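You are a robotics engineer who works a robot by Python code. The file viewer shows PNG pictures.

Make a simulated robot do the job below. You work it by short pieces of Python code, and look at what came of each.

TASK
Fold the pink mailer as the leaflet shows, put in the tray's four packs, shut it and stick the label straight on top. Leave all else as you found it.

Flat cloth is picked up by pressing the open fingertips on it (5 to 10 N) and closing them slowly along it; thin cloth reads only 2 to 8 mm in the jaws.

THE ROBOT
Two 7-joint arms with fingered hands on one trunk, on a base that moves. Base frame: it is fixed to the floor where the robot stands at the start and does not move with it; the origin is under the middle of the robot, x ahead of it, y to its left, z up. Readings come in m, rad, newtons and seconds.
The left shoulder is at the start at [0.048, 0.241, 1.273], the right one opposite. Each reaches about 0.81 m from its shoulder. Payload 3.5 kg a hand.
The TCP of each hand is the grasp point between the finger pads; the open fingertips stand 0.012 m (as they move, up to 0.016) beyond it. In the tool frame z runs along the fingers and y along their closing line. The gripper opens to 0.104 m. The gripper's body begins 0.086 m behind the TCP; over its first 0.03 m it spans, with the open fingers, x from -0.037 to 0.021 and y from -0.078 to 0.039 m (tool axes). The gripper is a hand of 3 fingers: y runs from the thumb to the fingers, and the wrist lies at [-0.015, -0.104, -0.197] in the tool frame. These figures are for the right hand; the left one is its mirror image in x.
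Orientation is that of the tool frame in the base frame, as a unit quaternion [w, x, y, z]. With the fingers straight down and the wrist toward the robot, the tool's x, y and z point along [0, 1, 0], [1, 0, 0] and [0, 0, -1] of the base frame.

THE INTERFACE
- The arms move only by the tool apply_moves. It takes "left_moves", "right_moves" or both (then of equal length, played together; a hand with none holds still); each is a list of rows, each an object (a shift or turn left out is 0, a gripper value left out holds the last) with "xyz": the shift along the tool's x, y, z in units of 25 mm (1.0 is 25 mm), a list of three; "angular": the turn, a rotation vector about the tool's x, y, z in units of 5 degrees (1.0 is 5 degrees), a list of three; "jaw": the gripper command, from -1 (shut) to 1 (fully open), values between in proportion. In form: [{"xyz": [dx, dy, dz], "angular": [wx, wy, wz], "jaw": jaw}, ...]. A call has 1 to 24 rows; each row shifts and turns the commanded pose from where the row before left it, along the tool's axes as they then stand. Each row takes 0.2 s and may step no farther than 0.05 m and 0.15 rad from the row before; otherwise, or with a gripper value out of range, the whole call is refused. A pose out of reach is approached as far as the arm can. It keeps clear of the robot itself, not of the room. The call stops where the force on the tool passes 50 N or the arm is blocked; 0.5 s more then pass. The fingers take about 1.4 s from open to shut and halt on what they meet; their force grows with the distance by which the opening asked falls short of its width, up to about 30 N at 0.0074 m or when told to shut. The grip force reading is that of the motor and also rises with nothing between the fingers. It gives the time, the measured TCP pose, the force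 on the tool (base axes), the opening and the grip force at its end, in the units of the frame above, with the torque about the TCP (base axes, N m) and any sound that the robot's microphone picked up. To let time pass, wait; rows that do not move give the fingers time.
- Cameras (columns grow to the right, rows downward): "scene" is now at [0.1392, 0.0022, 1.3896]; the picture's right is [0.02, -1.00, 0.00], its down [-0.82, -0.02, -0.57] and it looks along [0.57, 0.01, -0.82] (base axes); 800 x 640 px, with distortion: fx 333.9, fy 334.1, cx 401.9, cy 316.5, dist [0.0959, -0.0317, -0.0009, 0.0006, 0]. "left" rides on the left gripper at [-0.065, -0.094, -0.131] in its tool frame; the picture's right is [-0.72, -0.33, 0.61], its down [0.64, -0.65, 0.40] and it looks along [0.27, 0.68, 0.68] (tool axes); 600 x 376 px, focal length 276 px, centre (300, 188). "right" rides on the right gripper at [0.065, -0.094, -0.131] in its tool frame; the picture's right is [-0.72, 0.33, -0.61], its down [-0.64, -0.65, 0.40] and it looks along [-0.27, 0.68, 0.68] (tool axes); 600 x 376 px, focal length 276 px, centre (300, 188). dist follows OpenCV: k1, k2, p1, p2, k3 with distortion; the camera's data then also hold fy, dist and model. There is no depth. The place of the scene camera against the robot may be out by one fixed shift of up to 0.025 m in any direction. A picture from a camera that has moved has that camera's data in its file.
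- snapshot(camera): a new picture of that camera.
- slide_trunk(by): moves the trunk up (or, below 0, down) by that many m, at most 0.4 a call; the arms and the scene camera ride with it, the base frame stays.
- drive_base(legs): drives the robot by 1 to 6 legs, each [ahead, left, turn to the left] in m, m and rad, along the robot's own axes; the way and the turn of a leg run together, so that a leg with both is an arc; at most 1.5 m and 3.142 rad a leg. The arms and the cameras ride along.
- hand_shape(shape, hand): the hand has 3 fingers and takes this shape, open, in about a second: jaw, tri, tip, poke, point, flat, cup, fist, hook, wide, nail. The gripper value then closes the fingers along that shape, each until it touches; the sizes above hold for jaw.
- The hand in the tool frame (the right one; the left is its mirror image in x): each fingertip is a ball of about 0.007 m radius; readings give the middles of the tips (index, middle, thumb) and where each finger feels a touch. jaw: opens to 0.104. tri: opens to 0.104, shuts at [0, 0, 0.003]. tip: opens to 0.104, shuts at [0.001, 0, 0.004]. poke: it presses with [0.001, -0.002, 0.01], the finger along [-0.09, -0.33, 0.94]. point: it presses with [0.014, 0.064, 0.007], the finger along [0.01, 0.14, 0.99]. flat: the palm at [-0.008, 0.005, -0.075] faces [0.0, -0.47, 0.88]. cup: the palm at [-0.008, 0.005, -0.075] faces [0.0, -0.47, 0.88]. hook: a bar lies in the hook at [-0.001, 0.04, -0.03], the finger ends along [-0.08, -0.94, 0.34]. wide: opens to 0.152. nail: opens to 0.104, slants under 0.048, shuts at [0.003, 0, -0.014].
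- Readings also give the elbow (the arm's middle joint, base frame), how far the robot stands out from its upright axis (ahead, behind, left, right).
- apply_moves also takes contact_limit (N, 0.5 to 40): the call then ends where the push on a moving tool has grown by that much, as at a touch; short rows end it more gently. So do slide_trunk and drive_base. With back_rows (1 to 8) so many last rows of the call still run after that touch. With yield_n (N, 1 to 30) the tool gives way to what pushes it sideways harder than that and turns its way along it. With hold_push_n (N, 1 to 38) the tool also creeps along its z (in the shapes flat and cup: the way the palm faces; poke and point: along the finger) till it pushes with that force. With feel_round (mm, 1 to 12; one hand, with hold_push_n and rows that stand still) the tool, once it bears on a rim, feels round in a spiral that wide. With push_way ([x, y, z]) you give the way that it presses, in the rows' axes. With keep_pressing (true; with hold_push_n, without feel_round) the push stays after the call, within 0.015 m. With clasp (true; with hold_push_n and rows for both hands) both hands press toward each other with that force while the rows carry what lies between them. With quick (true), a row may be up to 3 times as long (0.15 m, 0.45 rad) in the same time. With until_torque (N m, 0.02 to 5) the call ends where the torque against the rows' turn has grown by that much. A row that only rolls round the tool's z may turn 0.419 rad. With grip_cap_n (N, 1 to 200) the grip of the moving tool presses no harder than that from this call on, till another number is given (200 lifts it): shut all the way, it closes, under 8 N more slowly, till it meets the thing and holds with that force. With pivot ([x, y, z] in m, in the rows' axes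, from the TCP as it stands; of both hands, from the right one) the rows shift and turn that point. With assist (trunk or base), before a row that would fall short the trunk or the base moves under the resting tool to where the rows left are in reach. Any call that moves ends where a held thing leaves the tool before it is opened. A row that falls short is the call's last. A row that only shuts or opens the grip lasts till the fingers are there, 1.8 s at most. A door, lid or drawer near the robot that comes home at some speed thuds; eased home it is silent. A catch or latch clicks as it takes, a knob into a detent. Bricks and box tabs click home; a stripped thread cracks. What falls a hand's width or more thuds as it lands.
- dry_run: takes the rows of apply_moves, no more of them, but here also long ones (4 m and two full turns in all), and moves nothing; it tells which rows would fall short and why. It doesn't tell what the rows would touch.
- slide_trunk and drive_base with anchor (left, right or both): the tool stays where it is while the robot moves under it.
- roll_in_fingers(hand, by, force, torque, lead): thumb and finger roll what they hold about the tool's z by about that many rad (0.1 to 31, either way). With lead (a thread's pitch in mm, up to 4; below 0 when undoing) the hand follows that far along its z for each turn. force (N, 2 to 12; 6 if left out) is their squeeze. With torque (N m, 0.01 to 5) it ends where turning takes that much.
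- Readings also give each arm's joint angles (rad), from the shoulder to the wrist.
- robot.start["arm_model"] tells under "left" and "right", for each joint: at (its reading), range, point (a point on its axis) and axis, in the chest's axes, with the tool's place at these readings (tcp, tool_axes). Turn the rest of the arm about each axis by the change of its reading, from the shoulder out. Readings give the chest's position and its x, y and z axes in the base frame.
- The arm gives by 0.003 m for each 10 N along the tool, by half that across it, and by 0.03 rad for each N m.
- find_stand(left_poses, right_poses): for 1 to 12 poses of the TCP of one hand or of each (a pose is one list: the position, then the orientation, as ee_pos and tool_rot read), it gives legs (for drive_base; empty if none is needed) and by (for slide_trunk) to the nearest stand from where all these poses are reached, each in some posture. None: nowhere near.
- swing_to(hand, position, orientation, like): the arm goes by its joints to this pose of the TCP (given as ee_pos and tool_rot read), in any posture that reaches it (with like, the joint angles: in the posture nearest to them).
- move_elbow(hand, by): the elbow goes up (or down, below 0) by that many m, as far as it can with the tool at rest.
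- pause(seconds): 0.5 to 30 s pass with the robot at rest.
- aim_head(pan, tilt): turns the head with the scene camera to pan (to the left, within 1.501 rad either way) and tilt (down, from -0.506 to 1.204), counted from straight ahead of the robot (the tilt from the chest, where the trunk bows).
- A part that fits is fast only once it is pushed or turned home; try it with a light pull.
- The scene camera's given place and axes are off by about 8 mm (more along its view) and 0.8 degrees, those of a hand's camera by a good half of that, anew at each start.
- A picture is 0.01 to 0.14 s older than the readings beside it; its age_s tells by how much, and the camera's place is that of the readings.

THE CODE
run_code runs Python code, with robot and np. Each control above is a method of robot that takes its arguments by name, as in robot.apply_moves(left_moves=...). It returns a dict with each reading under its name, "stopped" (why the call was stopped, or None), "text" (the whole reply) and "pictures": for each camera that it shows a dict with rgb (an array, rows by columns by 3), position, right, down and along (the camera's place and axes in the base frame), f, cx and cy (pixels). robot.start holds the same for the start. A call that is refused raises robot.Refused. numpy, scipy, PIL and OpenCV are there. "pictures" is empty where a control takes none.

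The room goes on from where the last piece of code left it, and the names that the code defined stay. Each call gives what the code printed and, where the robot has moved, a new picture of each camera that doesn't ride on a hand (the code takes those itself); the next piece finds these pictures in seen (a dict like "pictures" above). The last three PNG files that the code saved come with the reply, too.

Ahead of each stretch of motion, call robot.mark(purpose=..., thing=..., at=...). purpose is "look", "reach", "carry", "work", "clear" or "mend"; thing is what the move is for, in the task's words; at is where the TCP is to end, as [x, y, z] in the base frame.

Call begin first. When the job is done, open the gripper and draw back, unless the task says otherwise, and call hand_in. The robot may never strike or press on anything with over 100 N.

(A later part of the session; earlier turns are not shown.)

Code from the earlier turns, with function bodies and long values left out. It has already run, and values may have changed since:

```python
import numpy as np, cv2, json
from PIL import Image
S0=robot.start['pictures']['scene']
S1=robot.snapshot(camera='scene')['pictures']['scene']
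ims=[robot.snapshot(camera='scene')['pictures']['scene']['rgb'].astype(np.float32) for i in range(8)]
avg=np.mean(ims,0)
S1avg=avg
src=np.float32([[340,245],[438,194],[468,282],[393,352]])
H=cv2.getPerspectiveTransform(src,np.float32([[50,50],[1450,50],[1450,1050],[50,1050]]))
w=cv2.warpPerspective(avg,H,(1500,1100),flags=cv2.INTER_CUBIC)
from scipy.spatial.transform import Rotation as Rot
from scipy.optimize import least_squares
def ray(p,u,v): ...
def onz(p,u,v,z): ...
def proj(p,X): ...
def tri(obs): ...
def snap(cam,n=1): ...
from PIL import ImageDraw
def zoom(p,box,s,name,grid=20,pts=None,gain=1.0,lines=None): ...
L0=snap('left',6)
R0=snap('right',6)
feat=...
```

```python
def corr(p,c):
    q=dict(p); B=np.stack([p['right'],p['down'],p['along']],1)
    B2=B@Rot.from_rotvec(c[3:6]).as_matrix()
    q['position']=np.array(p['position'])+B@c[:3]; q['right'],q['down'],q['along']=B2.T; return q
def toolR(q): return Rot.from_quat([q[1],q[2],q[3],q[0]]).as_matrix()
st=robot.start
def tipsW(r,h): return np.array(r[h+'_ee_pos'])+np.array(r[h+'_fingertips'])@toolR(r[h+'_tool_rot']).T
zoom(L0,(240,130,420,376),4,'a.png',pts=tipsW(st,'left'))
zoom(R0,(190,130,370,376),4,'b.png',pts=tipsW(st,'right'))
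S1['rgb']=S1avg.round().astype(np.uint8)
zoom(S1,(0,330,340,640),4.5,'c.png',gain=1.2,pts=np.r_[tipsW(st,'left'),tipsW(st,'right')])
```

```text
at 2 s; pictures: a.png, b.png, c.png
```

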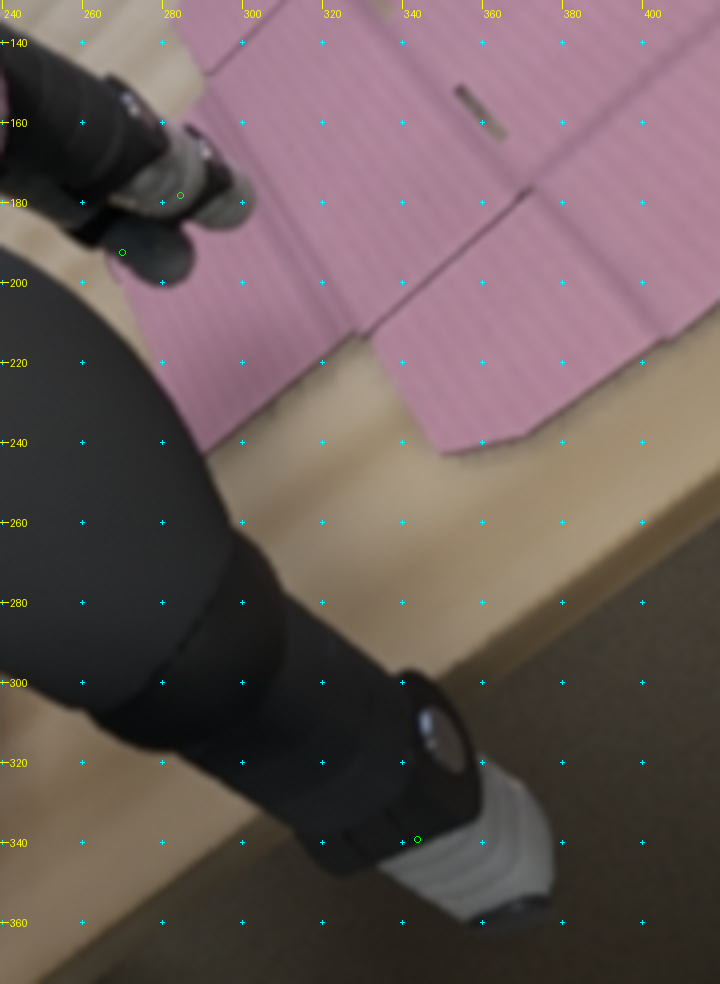

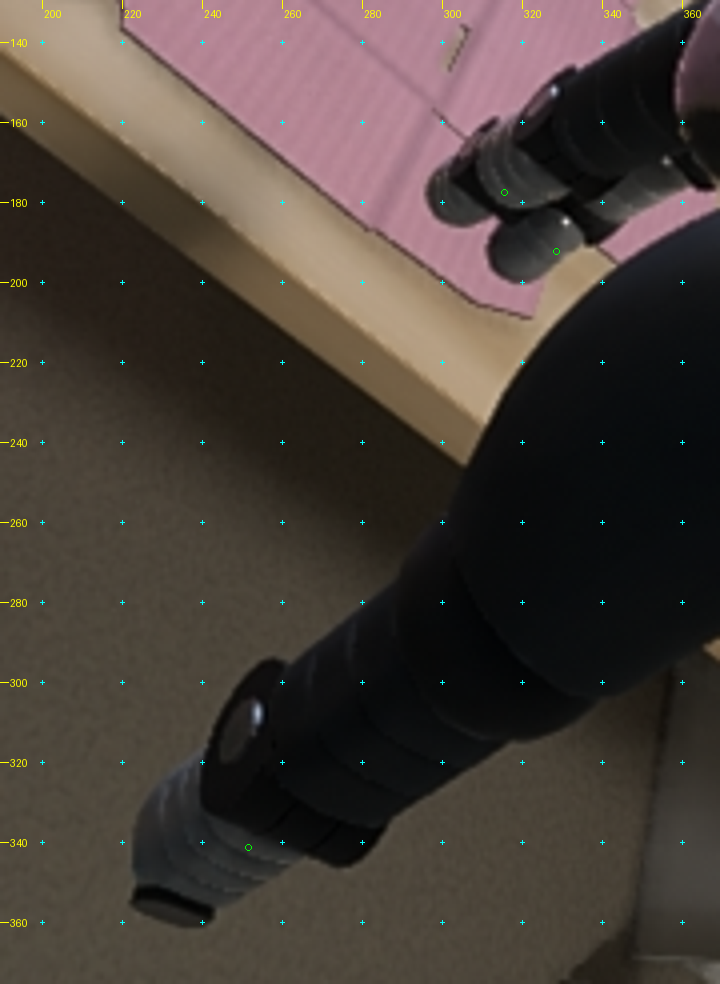

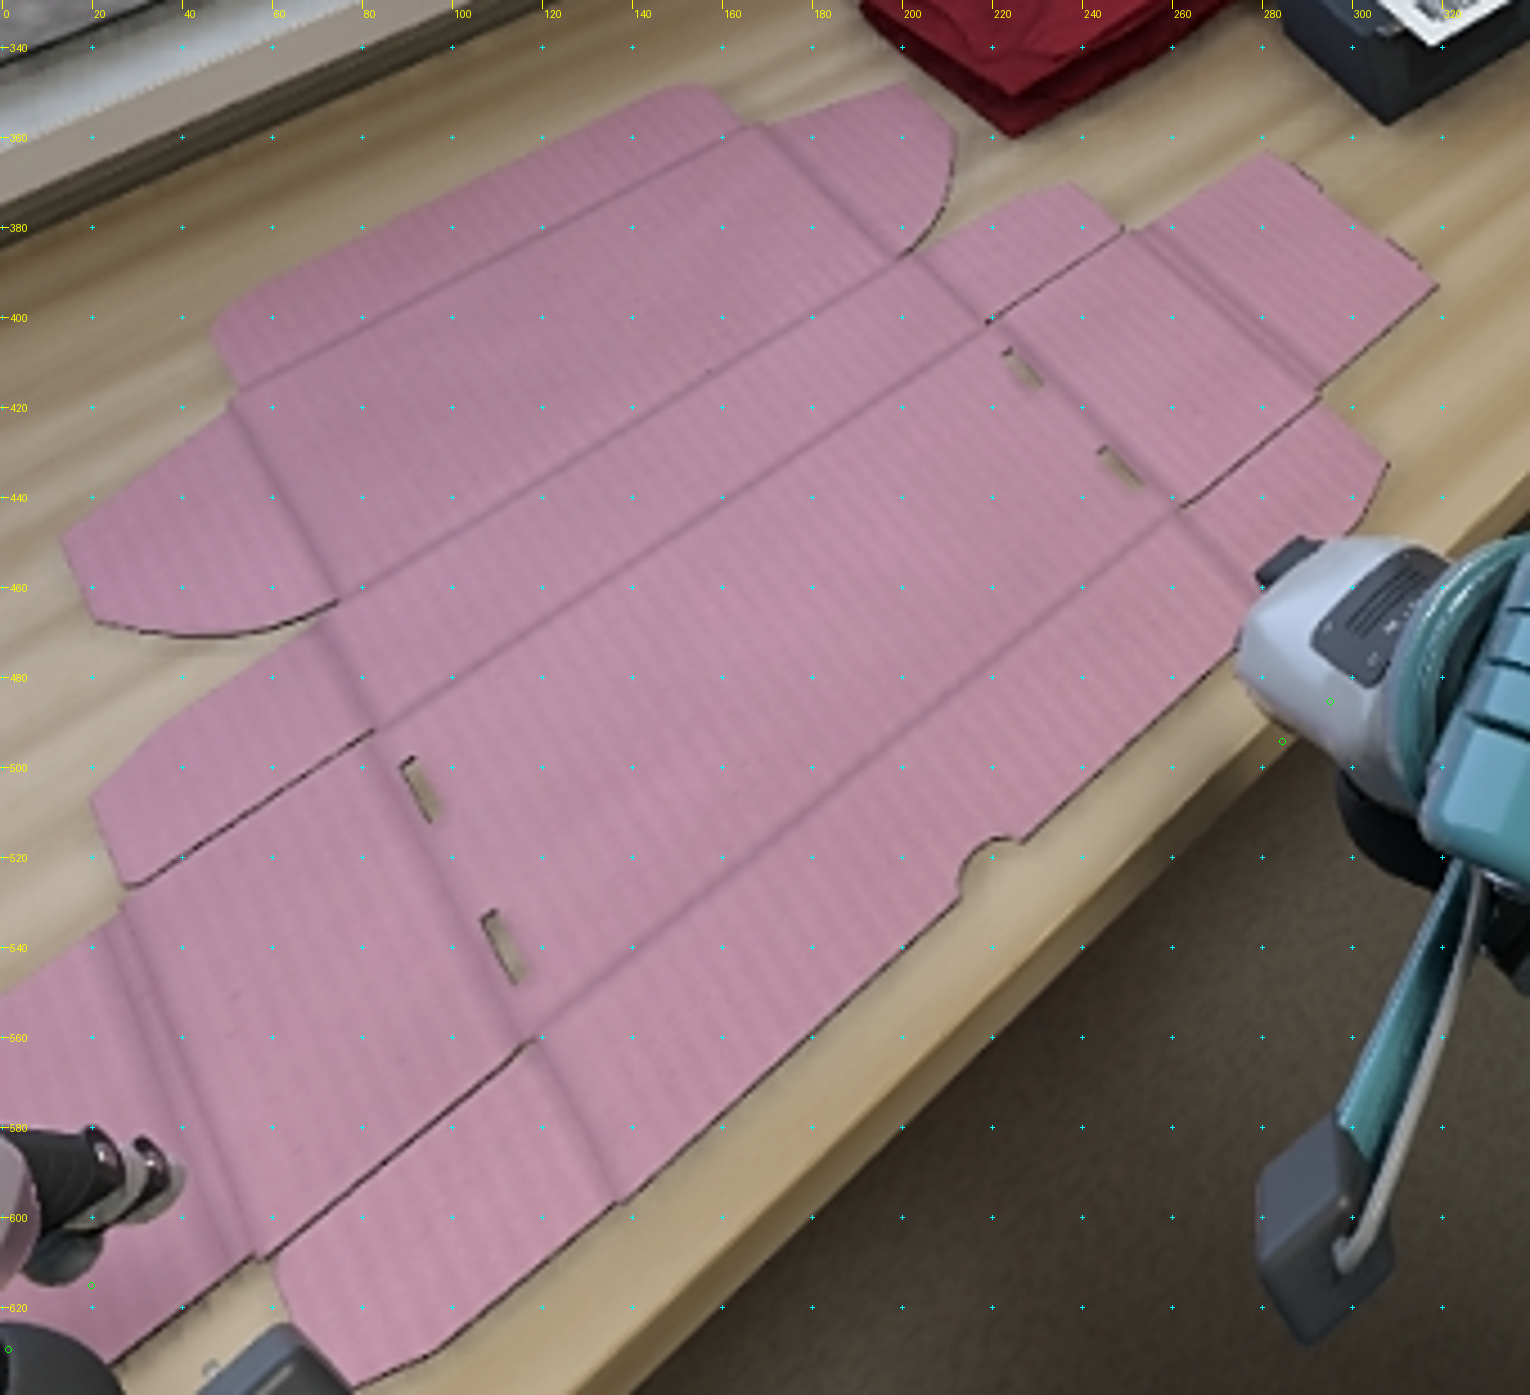

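```python
cams={'L0':(L0,'L'),'R0':(R0,'R'),'S0':(S0,'S'),'S1':(S1,'S')}
F={
'slotFL':dict(L0=(359.5,157.5),R0=(184.5,34),S0=(376,304.3),S1=(111.5,540)),
'slotBL':dict(L0=(333,128),R0=(214,18.3),S0=(377,277),S1=(93,505)),
'slotFR':dict(L0=(510,19.8),R0=(304,141.5),S0=(477.3,304),S1=(248.7,433)),
'slotBR':dict(L0=(457,7.5),R0=(316.7,116.5),S0=(472.3,276.6),S1=(227,411)),
'FL':dict(L0=(372,176.5),R0=(165.5,40),S0=(372.5,318),S1=(117.7,560.7)),
'FR':dict(L0=(544,24.5),R0=(298,157),S0=(481,317.6),S1=(262,442.3)),
'BL':dict(L0=(321,119.5),R0=(224,10.5),S0=(376,265.3),S1=(82.5,491.7)),
'BR':dict(R0=(322.5,107.5),S0=(471.5,264.8),S1=(218.7,401.3)),
}
G={
'notchL':dict(L0=(492.5,146.5),R0=(205,124),S0=(424.3,345.5),S1=(213,529)),
'notchR':dict(L0=(512.5,130.3),R0=(220,136.5),S0=(433.7,345.5),S1=(226.3,516.5)),
'fwL':dict(L0=(406,214.5),R0=(127.7,60),S1=(137.3,597)),
'earFL':dict(L0=(349.5,243),R0=(79,6.5),S1=(78,638)),
'earFR':dict(R0=(322.7,209),S1=(308,432.5)),
'swFL':dict(L0=(330,214),S1=(57.5,609.5)),
'swBL':dict(L0=(291.5,148.3),S0=(347,264.8),S1=(28,526.5)),
'swBR':dict(R0=(348,132),S0=(501,264.6),S1=(249.3,380.5)),
'iwFR':dict(S0=(549.7,315.3),S1=(319.3,393)),
'iwBR':dict(S0=(534.6,266.7),S1=(281,363.3)),
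'lidL':dict(L0=(308.5,98.5),S0=(380,245),S1=(75,463)),
'lidR':dict(R0=(328.7,89),S0=(465,244.8),S1=(200.3,386.5)),
'tuckL':dict(L0=(284,70.5),S0=(381.5,208.5),S1=(51.3,418)),
'tuckR':dict(R0=(341.3,61.5),S0=(459.5,208.5),S1=(168,357.3)),
'wingL1':dict(L0=(275.5,107.5),S0=(357.7,229),S1=(20.3,467.3)),
'wingL2':dict(L0=(268.3,97),S0=(358.5,214.5),S1=(13,449.5)),
'wingR2':dict(R0=(357,85),S0=(483,214),S1=(200.5,347.7)),
}
tl,tr=tipsW(st,'left'),tipsW(st,'right')
K=[('L0',tl[0],(295,179),3),('L0',tl[1],(280,193),3),('L0',tl[2],(364,342),5),('R0',tr[0],(304,178.5),3),('R0',tr[1],(319,192.5),3),('R0',tr[2],(236,341),5),
   ('S1',tl[0],(33,593),3),('S1',tl[1],(13,607),3),('S0',tl[2],(330.5,363.5),2)]
def camc(n,x):
    p,t=cams[n]
    if t=='L': return corr(p,x[0:6])
    if t=='R': return corr(p,x[6:12])
    q=corr(p,x[12:18]); q['position']=q['position']+x[18:21]; return q
def BA(z0prior=None,K=K):
    x0=np.r_[np.zeros(21),0.785]
    for k,o in F.items(): n=list(o)[-1]; x0=np.r_[x0,onz(cams[n][0],*o[n],0.785)[:2]]
    for k,o in G.items(): n=list(o)[-1]; x0=np.r_[x0,onz(cams[n][0],*o[n],0.785)]
    def unpack(x):
        P={};i=22
        for k in F: P[k]=np.r_[x[i:i+2],x[21]];i+=2
        for k in G: P[k]=x[i:i+3];i+=3
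        return P
    def res(x):
        C={n:camc(n,x) for n in cams};P=unpack(x);r=[]
        for D in(F,G):
            for k,o in D.items():
                for n,uv in o.items(): r+=list((proj(C[n],P[k])[0]-uv)/0.6)
        for n,X,uv,s in K: r+=list((proj(C[n],X)[0]-uv)/s)
        sg=np.r_[[.004]*3,[.006]*3,[.004]*3,[.006]*3,[.006,.006,.009],[.01]*3,[.012]*3]
        r+=list(x[:21]/sg)
        if z0prior: r.append((x[21]-z0prior)/0.0005)
        return np.array(r)
    s=least_squares(res,x0,loss='soft_l1',f_scale=2,x_scale=0.01)
    return s.x,unpack(s.x),s
x,P,s=BA()
print(s.cost,x[:22])
for k in P: print(k,P[k],round(P[k][2]-x[21],4))
for n,X,uv,sg in K: print(n,proj(camc(n,x),X)[0]-uv)
```

```text
30.55800963281414 [-0.0069 -0.0007  0.0014 -0.0017 -0.0021 -0.0028  0.0069 -0.0012 -0.0014 -0.0023  0.0017  0.0033 -0.0014  0.002  -0.0094  0.002   0.0037 -0.0078
 -0.0099  0.0058  0.007   0.7809]
slotFL [0.5908 0.0789 0.7809] 0.0
slotBL [0.6756 0.0823 0.7809] 0.0
slotFR [ 0.601  -0.1572  0.7809] 0.0
slotBR [ 0.6855 -0.1538  0.7809] 0.0
FL [0.5518 0.0819 0.7809] 0.0
FR [ 0.5622 -0.1623  0.7809] 0.0
BL [0.715  0.0878 0.7809] 0.0
BR [ 0.7248 -0.1547  0.7809] 0.0
notchL [ 0.4833 -0.0312  0.7813] 0.0005
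notchR [ 0.4848 -0.0542  0.7806] -0.0003
fwL [0.48   0.0783 0.7813] 0.0004
earFL [0.4888 0.1469 0.7869] 0.0061
earFR [ 0.5084 -0.237   0.7823] 0.0015
swFL [0.5503 0.1581 0.7778] -0.0031
swBL [0.7169 0.1617 0.7783] -0.0025
swBR [ 0.7257 -0.2281  0.7833] 0.0025
iwFR [ 0.5712 -0.3139  0.7838] 0.0029
iwBR [ 0.7097 -0.3045  0.793 ] 0.0122
lidL [0.7895 0.0825 0.7797] -0.0012
lidR [ 0.7948 -0.1455  0.7828] 0.0019
tuckL [0.9396 0.0865 0.7815] 0.0007
tuckR [ 0.9404 -0.1362  0.7862] 0.0053
wingL1 [0.8464 0.1471 0.785 ] 0.0041
wingL2 [0.9074 0.1504 0.7817] 0.0009
wingR2 [ 0.9193 -0.2028  0.7842] 0.0034
L0 [-0.6353 -0.3773]
L0 [-0.6996 -0.0554]
L0 [-4.9611  0.0134]
R0 [1.9914 0.1257]
R0 [0.3456 0.7392]
R0 [1.8019 0.7542]
S1 [-0.0085  2.0816]
S1 [1.5992 1.836 ]
S0 [-0.1031 -2.2347]
at 2 s; pictures: none, as the robot has not moved
```

```python
CAL=x[:21].copy()
def cc(p,t):
    if t=='left': return corr(p,CAL[0:6])
    if t=='right': return corr(p,CAL[6:12])
    q=corr(p,CAL[12:18]); q['position']=q['position']+CAL[18:21]; return q
def top(p,z,xr,yr,res,name,grid=0.05,gain=1.2,pts=None):
    xs=np.arange(xr[1],xr[0],-res); ys=np.arange(yr[1],yr[0],-res)
    Y,X=np.meshgrid(ys,xs); W=np.stack([X.ravel(),Y.ravel(),np.full(X.size,z)],1)
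    uv=proj(p,W).astype(np.float32).reshape(*X.shape,2)
    o=cv2.remap(p['rgb'],uv[...,0],uv[...,1],cv2.INTER_CUBIC)
    im=Image.fromarray(np.clip(o*gain,0,255).astype(np.uint8)); d=ImageDraw.Draw(im)
    for gx in np.arange(np.ceil(xr[0]/grid)*grid,xr[1],grid):
        r=(xr[1]-gx)/res; d.text((2,r-5),'%.3f'%gx,fill='yellow')
        for gy in np.arange(np.ceil(yr[0]/grid)*grid,yr[1],grid):
            c=(yr[1]-gy)/res; d.line([c-3,r,c+3,r],fill='cyan'); d.line([c,r-3,c,r+3],fill='cyan')
    for gy in np.arange(np.ceil(yr[0]/grid)*grid,yr[1],grid):
        d.text(((yr[1]-gy)/res-12,2),'%.3f'%gy,fill='yellow')
    if pts is not None:
        for q in pts:
            r=(xr[1]-q[0])/res;c=(yr[1]-q[1])/res; d.ellipse([c-3,r-3,c+3,r+3],outline='lime')
    im.save(name)
top(cc(S0,'scene'),0.781,(0.35,1.25),(-1.2,0.7),0.0012,'a.png',grid=0.1)
top(cc(S1,'scene'),0.781,(0.42,1.06),(-0.42,0.3),0.0005,'b.png')
top(cc(S1,'scene'),0.781,(0.35,1.25),(-1.3,-0.2),0.0008,'c.png',grid=0.1)
```

```text
at 2 s; pictures: a.png, b.png, c.png
```

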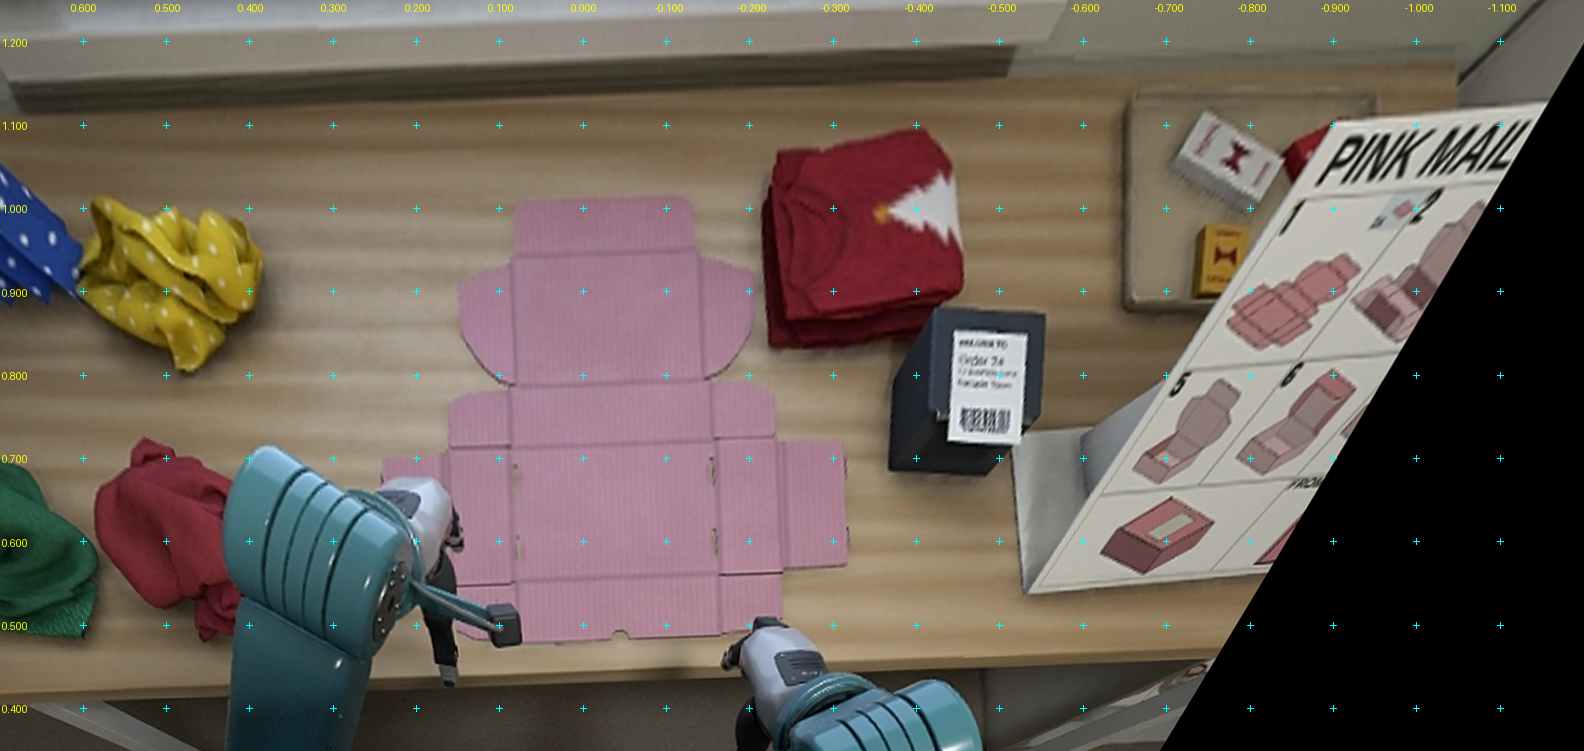

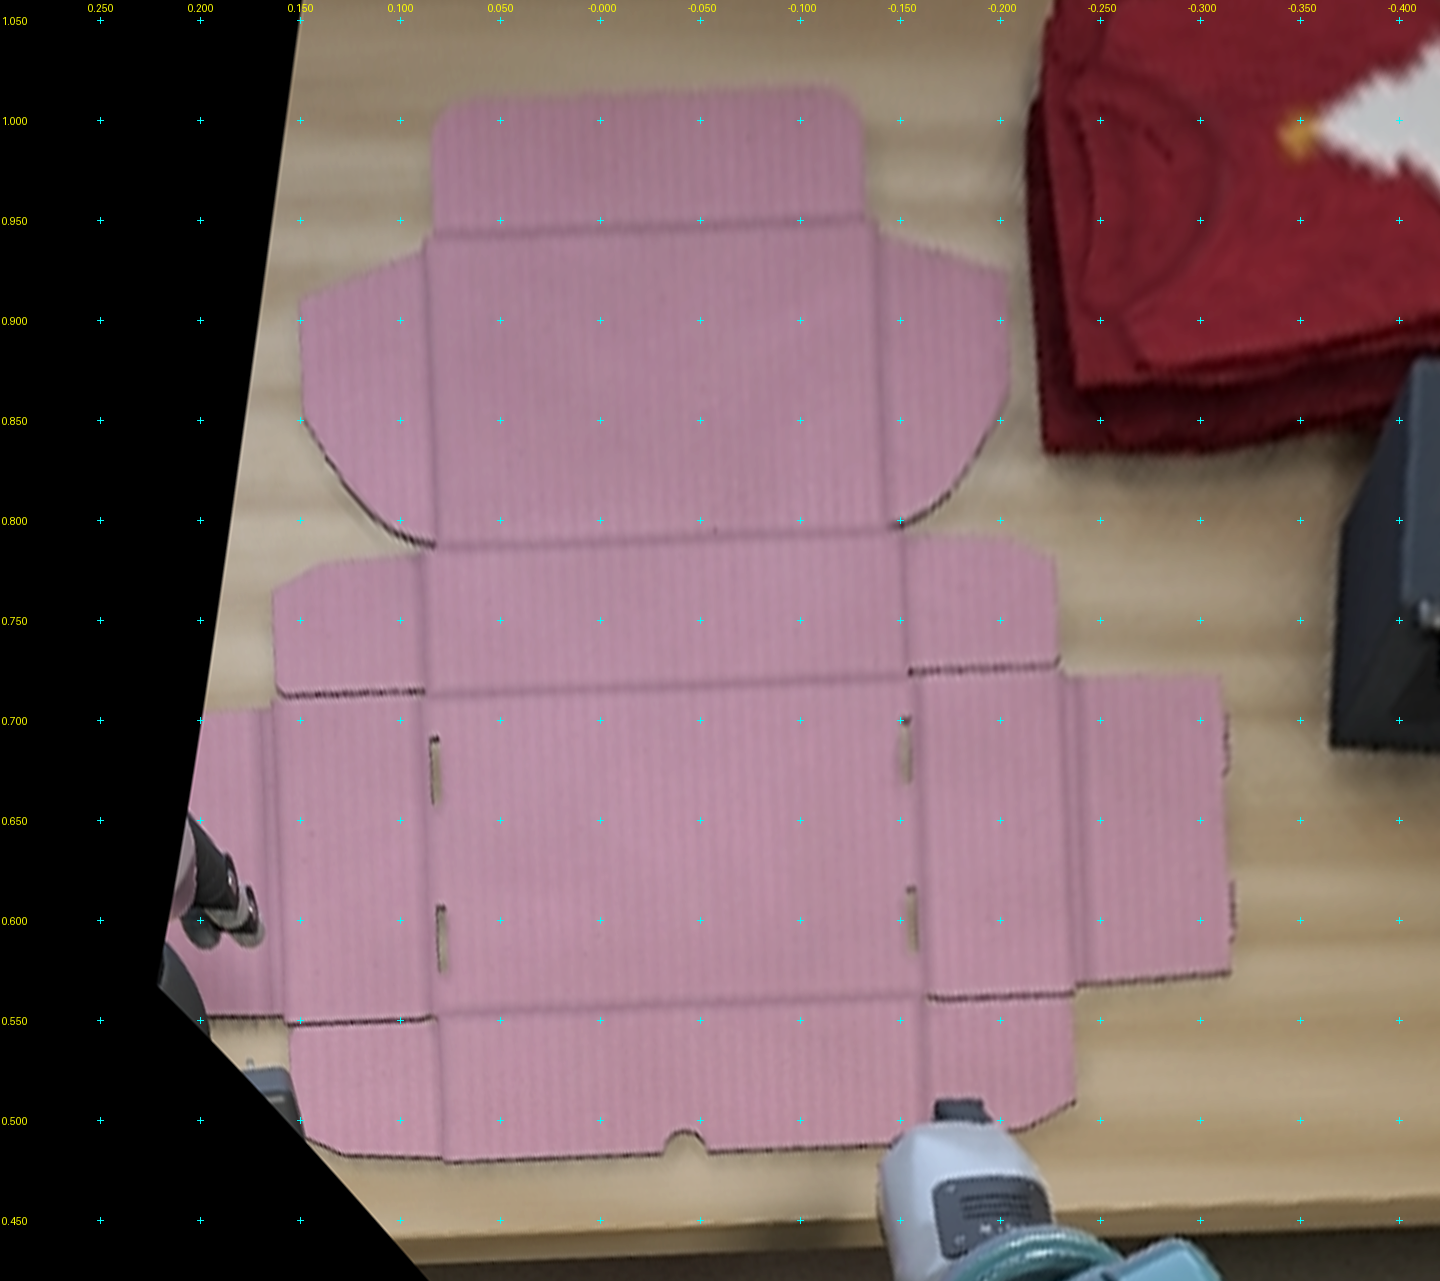

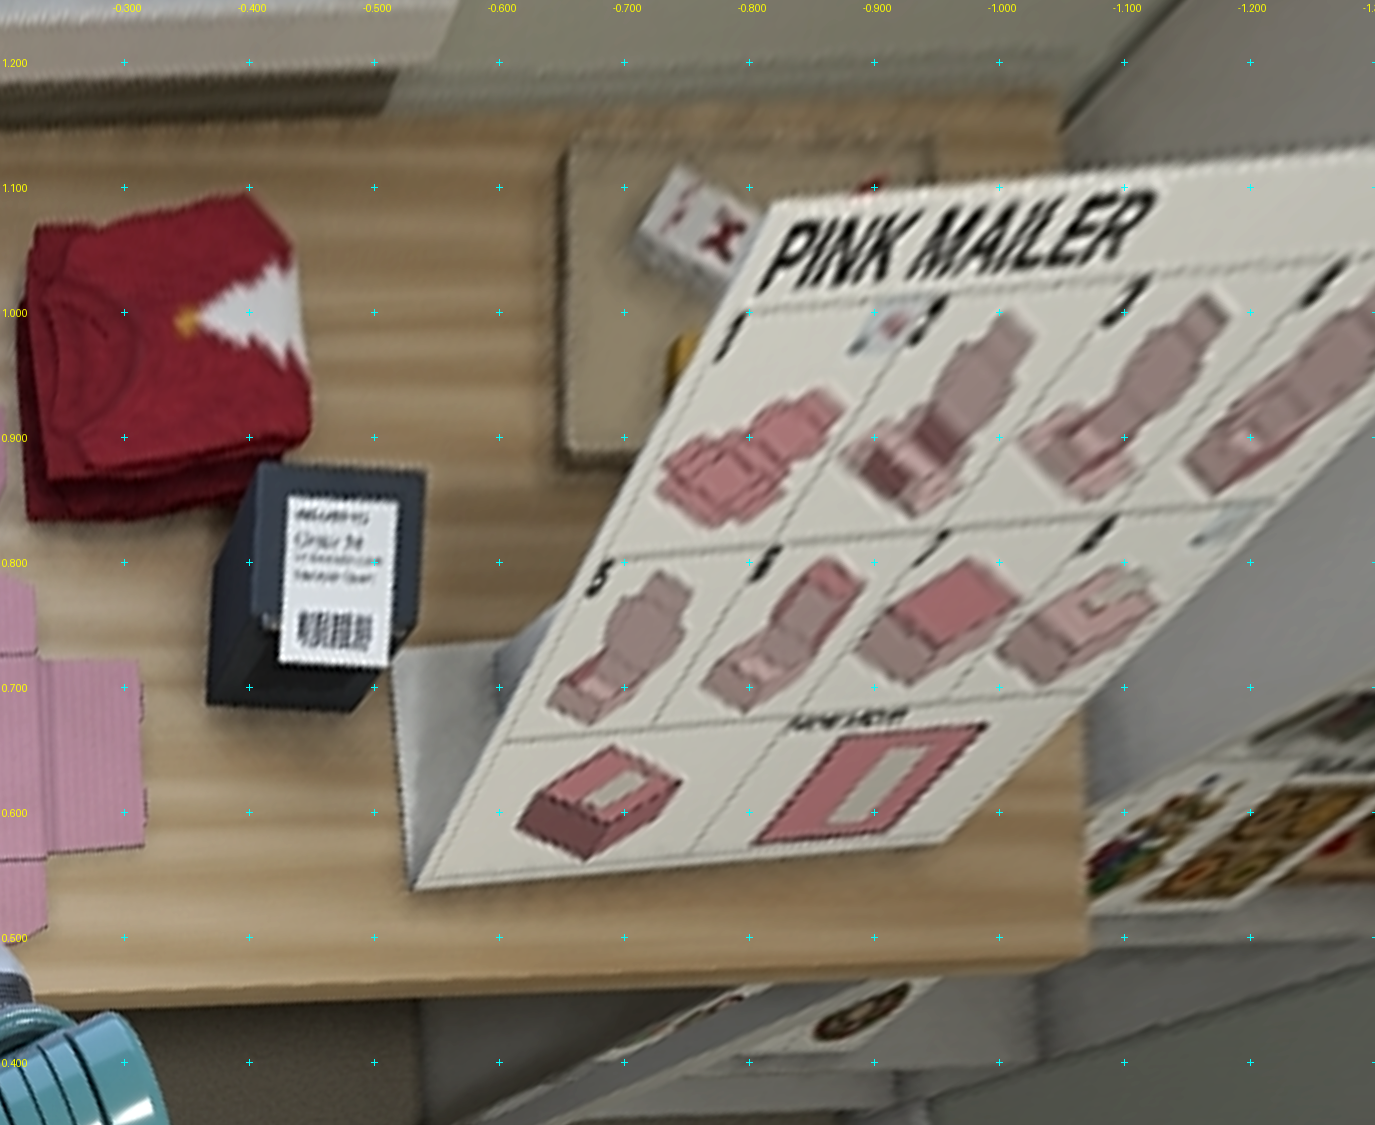

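```python
AM=robot.start['arm_model']
def fk(h,q,cp,cR):
    m=AM[h]; R=np.eye(3); t=np.zeros(3); pts=[]
    for i in range(7):
        p=np.array(m['point'][i]); a=np.array(m['axis'][i]); a=a/np.linalg.norm(a)
        pts.append(R@p+t)
        Ri=Rot.from_rotvec(a*(q[i]-m['at'][i])).as_matrix()
        t=R@(p-Ri@p)+t; R=R@Ri
    tcp=R@np.array(m['tcp'])+t; TR=R@np.array(m['tool_axes']).T
    return cp+cR@tcp, cR@TR, np.array([cp+cR@p for p in pts])
def chest(r): return np.array(r['chest position']),np.array(r['chest axes']).T
for h in('left','right'):
    p,R,pts=fk(h,st[h+'_joint angles'],*chest(st)); print(p,R,pts,sep='\n')
    print([np.linalg.norm(pts[i+1]-pts[i]).round(3) for i in range(6)], np.linalg.norm(pts[3]-pts[1]),np.linalg.norm(pts[5]-pts[3]))
RD=np.array([[0,1,0],[1,0,0],[0,0,-1.]]).T
def Rz(d): return Rot.from_euler('z',d,degrees=True).as_matrix()
def Ry(d): return Rot.from_euler('y',d,degrees=True).as_matrix()
def Rx(d): return Rot.from_euler('x',d,degrees=True).as_matrix()
def quat(R):
    q=Rot.from_matrix(R).as_quat(); return [float(q[3]),float(q[0]),float(q[1]),float(q[2])]
def pose(p,R): return [float(a) for a in p]+quat(R)
print(robot.find_stand(left_poses=[pose([0.48,0.03,0.79],RD),pose([0.88,0.15,0.79],Rz(-90)@RD),pose([0.63,0.24,0.79],Rz(-90)@RD),pose([0.63,0.05,0.82],Rz(-90)@RD)],right_poses=[pose([0.64,-0.1,0.79],Rz(40)@RD),pose([0.64,-0.31,0.79],Rz(90)@RD)]))
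```

```text
[0.4166 0.1208 0.9424]
[[ 0.0008  1.0001 -0.    ]
 [ 1.     -0.0009  0.0009]
 [ 0.001  -0.     -1.0001]]
[[0.0481 0.1735 1.2735]
 [0.0481 0.2405 1.2735]
 [0.0648 0.2561 1.1859]
 [0.1286 0.2784 0.9839]
 [0.2003 0.2298 1.0194]
 [0.3122 0.1358 1.1397]
 [0.3453 0.1359 1.0957]]
[np.float64(0.067), np.float64(0.091), np.float64(0.213), np.float64(0.094), np.float64(0.189), np.float64(0.055)] 0.30300433085426504 0.27991175473676044
[ 0.3179 -0.1369  0.9286]
[[-0.0006  1.0001 -0.0002]
 [ 1.      0.0007 -0.0007]
 [-0.0006 -0.0002 -1.0001]]
[[ 0.0481 -0.1735  1.2735]
 [ 0.0481 -0.2405  1.2735]
 [ 0.0313 -0.2569  1.1861]
 [ 0.0163 -0.2812  0.975 ]
 [ 0.0904 -0.2344  1.008 ]
 [ 0.2135 -0.152   1.1259]
 [ 0.2467 -0.152   1.0819]]
[np.float64(0.067), np.float64(0.091), np.float64(0.213), np.float64(0.094), np.float64(0.189), np.float64(0.055)] 0.30296755659703534 0.27989816828946457
{'stopped': None, 'text': 'legs: None\nby: None', 'legs': None, 'by': None, 'pictures': {}}
at 2 s; pictures: scene
```

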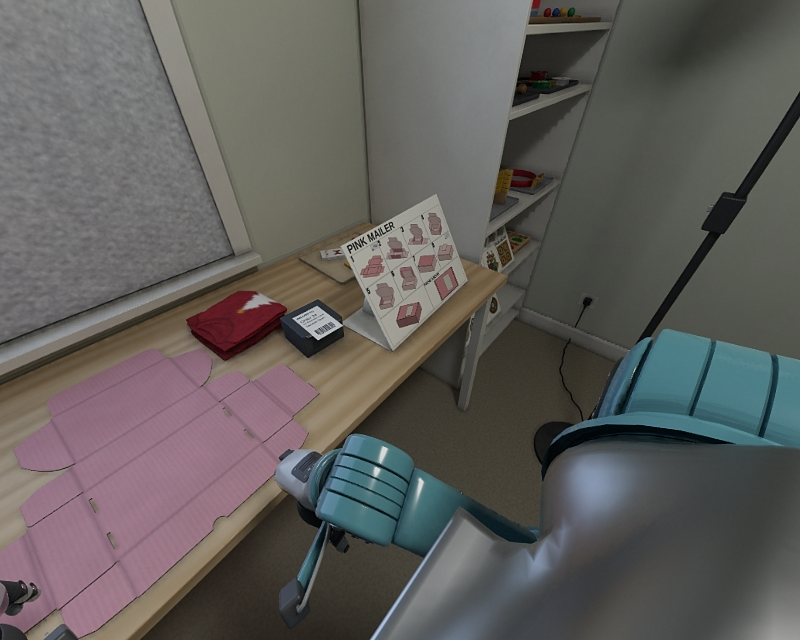

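```python
robot.mark(purpose='look',thing='pink mailer',at=[0.3185,-0.1371,0.928])
r=robot.aim_head(pan=0.0,tilt=1.15)
S2=snap('scene',4)
print({k:v for k,v in S2.items() if k!='rgb'})
zoom(S2,(150,250,650,560),3,'a.png',gain=2.0,grid=50)
```

```text
{'position': array([0.1208, 0.    , 1.3737]), 'right': array([ 0.0007, -1.    ,  0.    ]), 'down': array([-0.9134, -0.0006, -0.407 ]), 'along': array([ 0.407 ,  0.0003, -0.9134]), 'f': 333.9, 'cx': 401.9, 'cy': 316.5, 'fy': 334.1, 'dist': array([ 0.0959, -0.0317, -0.0009,  0.0006,  0.    ]), 'model': 'radial', 'age_s': 0.036}
at 3 s; pictures: scene, a.png
```

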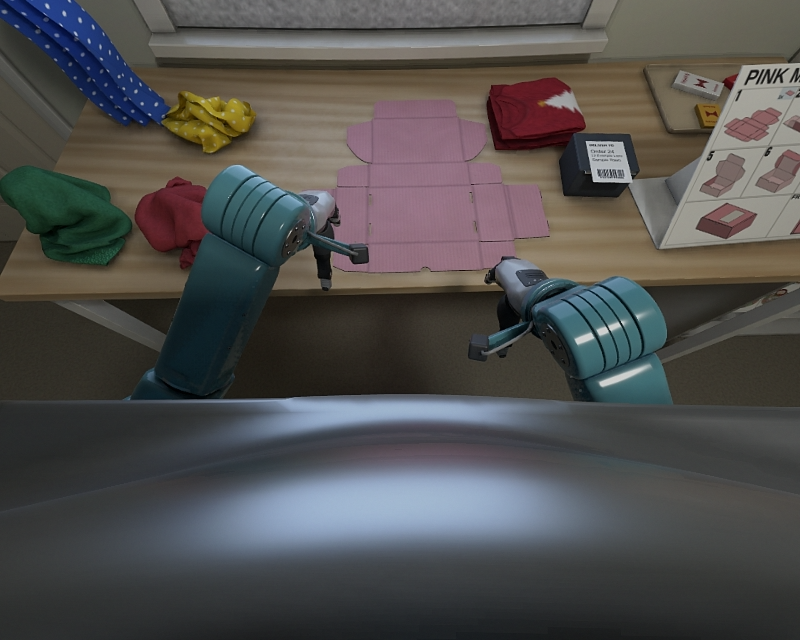

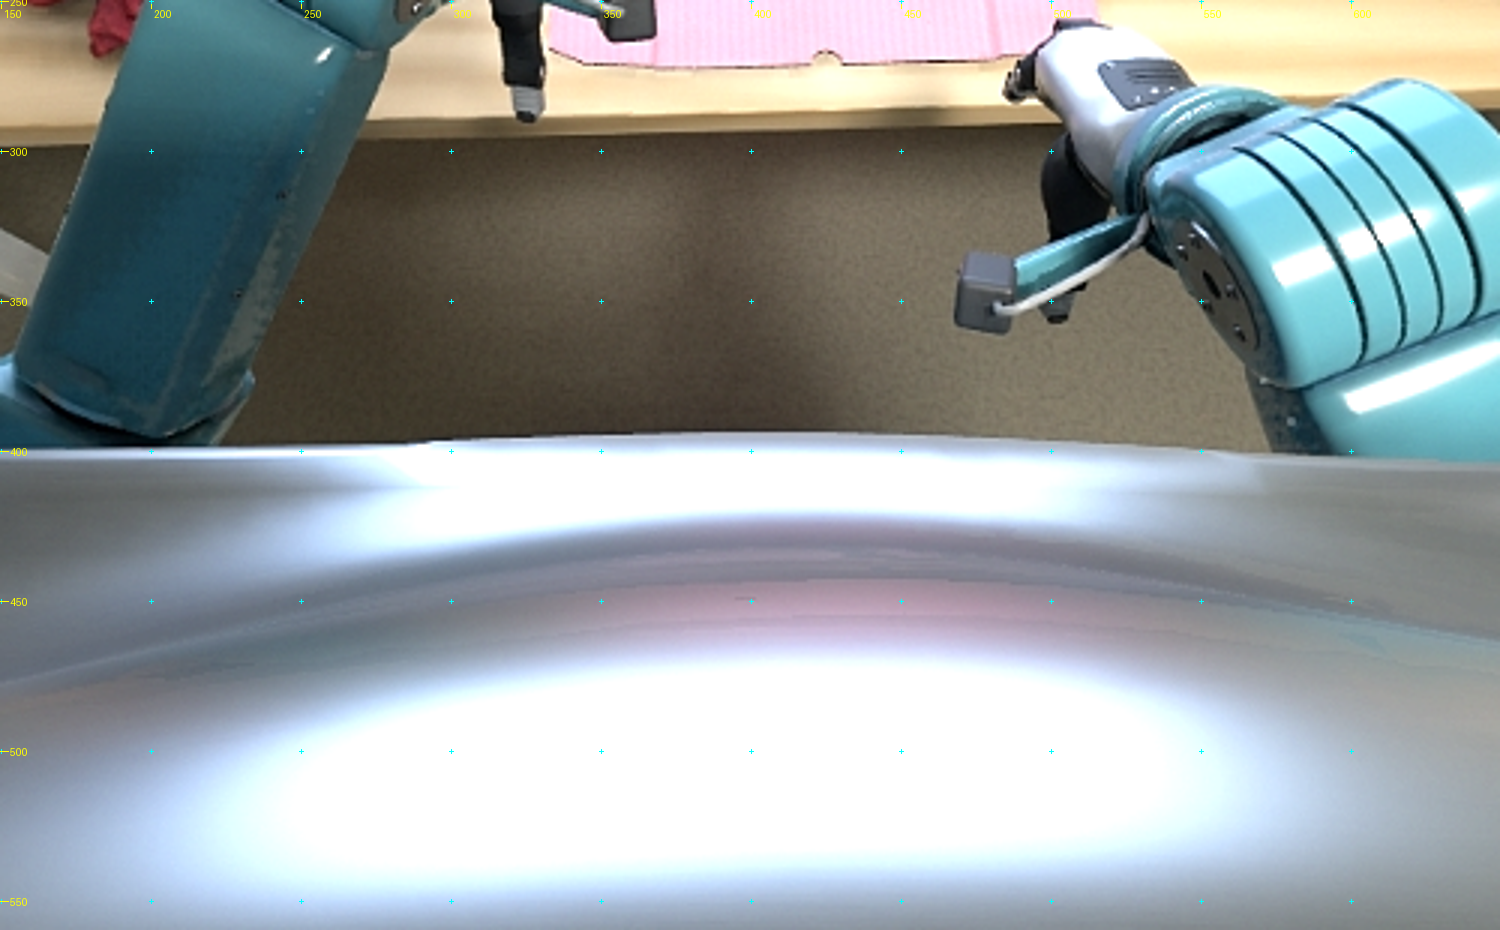

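```python
def ik(h,p,R,q0,cp,cR,w=0.02,qn=None):
    lo,hi=np.array(AM[h]['range']).T
    q0=np.clip(np.array(q0,float),lo+1e-3,hi-1e-3); qn=q0 if qn is None else qn
    def f(q):
        pp,RR,_=fk(h,q,cp,cR)
        U,_,Vt=np.linalg.svd(RR); RR=U@Vt
        return np.r_[(pp-p)*10,Rot.from_matrix(R.T@RR).as_rotvec()*2,(q-qn)*w]
    s=least_squares(f,q0,bounds=(lo,hi),max_nfev=100); e=f(s.x)
    return s.x,np.linalg.norm(e[:3])/10,np.linalg.norm(e[3:6])/2
def chest_at(dx,dy,dz,yaw=0):
    cp,cR=chest(st); return Rz(yaw)@cp+[dx,dy,dz],Rz(yaw)@cR
def test(h,poses,ch,q=None):
    q=st[h+'_joint angles'] if q is None else q
    for n,p,R in poses:
        q,ep,er=ik(h,np.array(p),R,q,*ch); _,_,pts=fk(h,q,*ch)
        print('%-10s'%n,'ep %.3f er %.2f'%(ep,er),np.round(q,2),'elbow',np.round(pts[3],2),'wrist',np.round(pts[5],2))
ch=chest_at(0.2,-0.03,-0.12)
test('left',[('wingfar',[0.92,0.11,0.785],RD),('wingfar tilt',[0.92,0.11,0.785],Ry(-15)@RD),('tuck',[0.995,0.06,0.785],Ry(-15)@RD),('notch',[0.81,0.12,0.785],Rz(-45)@RD),('90',[0.72,0.11,1.0],Ry(-45)@RD),('120',[0.61,0.11,0.97],Ry(-60)@RD),
 ('side',[0.63,0.23,0.785],Rz(-90)@RD),('side90',[0.63,0.08,0.93],Rz(-90)@RD),('sidein',[0.63,0.08,0.81],Rz(-90)@RD),('front',[0.49,0.04,0.785],RD),('front',[0.49,0.04,0.785],Rz(-30)@RD)],ch)
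test('right',[('hold',[0.64,-0.10,0.79],Rz(45)@RD),('hold',[0.64,-0.10,0.79],Rz(90)@RD),('hold',[0.64,-0.10,0.79],Rz(90)@Ry(-25)@RD),('side',[0.64,-0.30,0.785],Rz(90)@RD)],ch)
```

```text
wingfar    ep 0.010 er 0.04 [ 1.25 -0.11 -0.35  0.21  0.12 -0.7   0.27] elbow [0.53 0.17 1.06] wrist [0.8  0.13 0.98]
wingfar tilt ep 0.000 er 0.00 [ 0.96 -0.03 -0.38  0.69 -0.06 -0.68  0.42] elbow [0.5  0.19 0.98] wrist [0.77 0.13 0.95]
tuck       ep 0.051 er 0.10 [ 1.2  -0.15 -0.56  0.2  -0.12 -0.37  0.69] elbow [0.53 0.15 1.05] wrist [0.78 0.09 0.95]
notch      ep 0.027 er 0.14 [ 1.33 -0.    0.05  0.03  0.52 -1.02 -1.05] elbow [0.54 0.21 1.09] wrist [0.8  0.21 0.98]
90         ep 0.000 er 0.00 [ 0.25 -0.03 -0.33  2.32 -0.36 -1.1   0.24] elbow [0.33 0.19 0.86] wrist [0.51 0.13 1.07]
120        ep 0.000 er 0.00 [-0.42 -0.11 -0.35  2.5  -0.65 -0.36  0.32] elbow [0.13 0.17 0.88] wrist [0.39 0.13 0.98]
side       ep 0.000 er 0.00 [ 0.45  0.43 -0.04  1.58  1.11 -1.83 -1.31] elbow [0.38 0.33 0.91] wrist [0.65 0.33 0.98]
side90     ep 0.000 er 0.00 [ 0.75  0.19 -0.25  1.83  1.11 -2.01 -0.73] elbow [0.45 0.26 0.94] wrist [0.65 0.18 1.13]
sidein     ep 0.000 er 0.00 [ 0.53  0.23 -0.31  1.71  0.99 -1.75 -0.98] elbow [0.4  0.27 0.9 ] wrist [0.65 0.18 1.01]
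front      ep 0.000 er 0.00 [-0.32 -0.1  -0.64  2.38 -0.59 -1.48  0.35] elbow [0.15 0.16 0.87] wrist [0.39 0.06 0.98]
front      ep 0.000 er 0.00 [-0.18  0.14 -0.55  2.43 -0.04 -1.49  0.03] elbow [0.2  0.24 0.86] wrist [0.41 0.11 0.98]
hold       ep 0.000 er 0.00 [ 0.36  0.17 -0.44  1.93  0.45 -1.46 -0.2 ] elbow [ 0.35 -0.31  0.87] wrist [ 0.58 -0.18  0.99]
hold       ep 0.000 er 0.00 [ 0.57  0.19 -0.44  1.61  0.96 -1.63 -0.96] elbow [ 0.41 -0.32  0.9 ] wrist [ 0.66 -0.2   0.99]
hold       ep 0.000 er 0.00 [ 0.44  0.17 -0.18  1.48  1.29 -1.54 -1.28] elbow [ 0.38 -0.32  0.89] wrist [ 0.66 -0.28  0.92]
side       ep 0.000 er 0.00 [ 0.5   0.52 -0.14  1.51  1.21 -1.75 -1.31] elbow [ 0.38 -0.42  0.92] wrist [ 0.66 -0.4   0.98]
at 3 s; pictures: none, as the robot has not moved
```

```python
last=r
def brief(r,hands=('left','right')):
    print('t',r.get('time'),'stopped:',r.get('stopped'))
    for h in hands:
        if h+'_ee_pos' in r:
            print(h,np.array(r[h+'_ee_pos']),r[h+'_tool_rot'],'F',r[h+'_ft_force'],'M',r[h+'_moment'],'w',r[h+'_gripper_width'],'gf',r[h+'_finger_force'],'q',r[h+'_joint angles'])
    known=set(st.keys())
    for k,v in r.items():
        if k not in known: print('  *',k,v)
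robot.mark(purpose='reach',thing='pink mailer',at=[0.4167,0.1216,0.85])
r=robot.slide_trunk(by=-0.09); print(r['text'])
r=robot.aim_head(pan=0.0,tilt=0.96); last=r
```

```text
time: 4.8
left_ee_pos: [0.4169, 0.1222, 0.8527]
left_tool_rot: [-0.001, 0.707, 0.707, -0.001]
left_ft_force: [0.7, -0.4, -0.1]
left_moment: [0.03, 0.03, 0.0]
left_gripper_width: 0.1036
left_finger_force: 0.0
left_shape: jaw
left_fingertips: [[-0.0055, 0.0587, 0.0029], [0.0115, 0.0591, 0.0038], [0.0008, -0.0579, 0.0015]]
left_joint angles: [0.197, 0.031, -0.435, 2.286, -0.216, -1.724, 0.349]
left_elbow: [0.1121, 0.2373, 0.8784]
right_ee_pos: [0.3185, -0.1359, 0.8247]
right_tool_rot: [-0.019, 0.706, 0.707, -0.018]
right_ft_force: [0.1, -0.6, 0.0]
right_moment: [0.01, 0.0, -0.01]
right_gripper_width: 0.1035
right_finger_force: 0.0
right_shape: jaw
right_fingertips: [[0.0056, 0.0589, 0.0023], [-0.0109, 0.0589, 0.0043], [0.0001, -0.0595, 0.0027]]
right_joint angles: [-0.168, 0.073, -0.461, 2.513, -0.312, -1.641, 0.325]
right_elbow: [0.0033, -0.2496, 0.885]
trunk travel left (down, up): [-0.278, 0.476]
robot x, y, heading: [0.0004, 0.0013, 0.002]
stands out: [0.493, 0.24, 0.304, 0.318]
chest position: [0.0521, 0.0, 1.1833]
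chest axes: [[0.9894, 0.0, -0.1452], [0.0, 1.0, 0.0], [0.1452, 0.0, 0.9894]]
head pan, tilt: [0.0, 1.152]
at 6 s; pictures: scene
```

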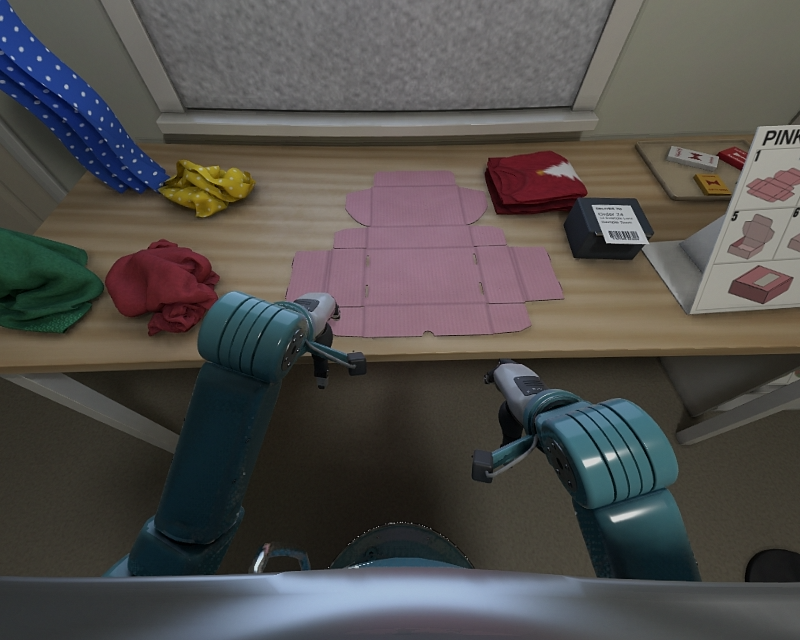

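```python
S3=snap('scene',4);L3=snap('left',4);R3=snap('right',4);st3=last
print({k:v for k,v in S3.items() if k!='rgb'})
robot.mark(purpose='reach',thing='pink mailer',at=[0.51,0.10,0.85])
r=robot.drive_base(legs=[[0.09,-0.04,0.035]]); print(r['text']); last=r
S4=snap('scene',4);L4=snap('left',4);R4=snap('right',4);st4=last
PP=np.array(list(P.values()))
zoom(cc(S3,'scene'),(270,160,580,350),5,'a.png',pts=PP)
zoom(cc(L4,'left'),(0,0,600,376),2.5,'b.png',pts=PP,grid=50)
zoom(cc(R4,'right'),(0,0,600,376),2.5,'c.png',pts=PP,grid=50)
```

```text
{'position': array([0.17  , 0.0001, 1.2982]), 'right': array([ 0.0008, -1.    ,  0.    ]), 'down': array([-0.8191, -0.0007, -0.5736]), 'along': array([ 0.5736,  0.0005, -0.8191]), 'f': 333.9, 'cx': 401.9, 'cy': 316.5, 'fy': 334.1, 'dist': array([ 0.0959, -0.0317, -0.0009,  0.0006,  0.    ]), 'model': 'radial', 'age_s': 0.029}
time: 7.4
left_ee_pos: [0.5049, 0.0961, 0.8512]
left_tool_rot: [-0.001, 0.695, 0.719, -0.001]
left_ft_force: [0.2, -0.1, -1.1]
left_moment: [0.0, 0.02, -0.01]
left_gripper_width: 0.1036
left_finger_force: 0.0
left_shape: jaw
left_fingertips: [[-0.0055, 0.0587, 0.0029], [0.0115, 0.0591, 0.0038], [0.0008, -0.0579, 0.0015]]
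left_joint angles: [0.195, 0.031, -0.435, 2.285, -0.216, -1.723, 0.349]
left_elbow: [0.196, 0.2036, 0.8828]
right_ee_pos: [0.4147, -0.165, 0.8228]
right_tool_rot: [-0.019, 0.695, 0.719, -0.018]
right_ft_force: [-0.2, -0.2, 0.2]
right_moment: [0.01, -0.03, 0.01]
right_gripper_width: 0.1035
right_finger_force: 0.0
right_shape: jaw
right_fingertips: [[0.0056, 0.0589, 0.0023], [-0.0109, 0.0589, 0.0043], [0.0001, -0.0595, 0.0027]]
right_joint angles: [-0.168, 0.073, -0.459, 2.512, -0.312, -1.641, 0.326]
right_elbow: [0.1037, -0.289, 0.8866]
trunk travel left (down, up): [-0.278, 0.476]
robot x, y, heading: [0.0917, -0.0399, 0.038]
stands out: [0.493, 0.24, 0.304, 0.318]
chest position: [0.142, -0.0368, 1.1834]
chest axes: [[0.9887, 0.0327, -0.146], [-0.0331, 0.9995, 0.0003], [0.1459, 0.0046, 0.9893]]
head pan, tilt: [0.0, 0.96]
at 7 s; pictures: scene, a.png, b.png, c.png
```

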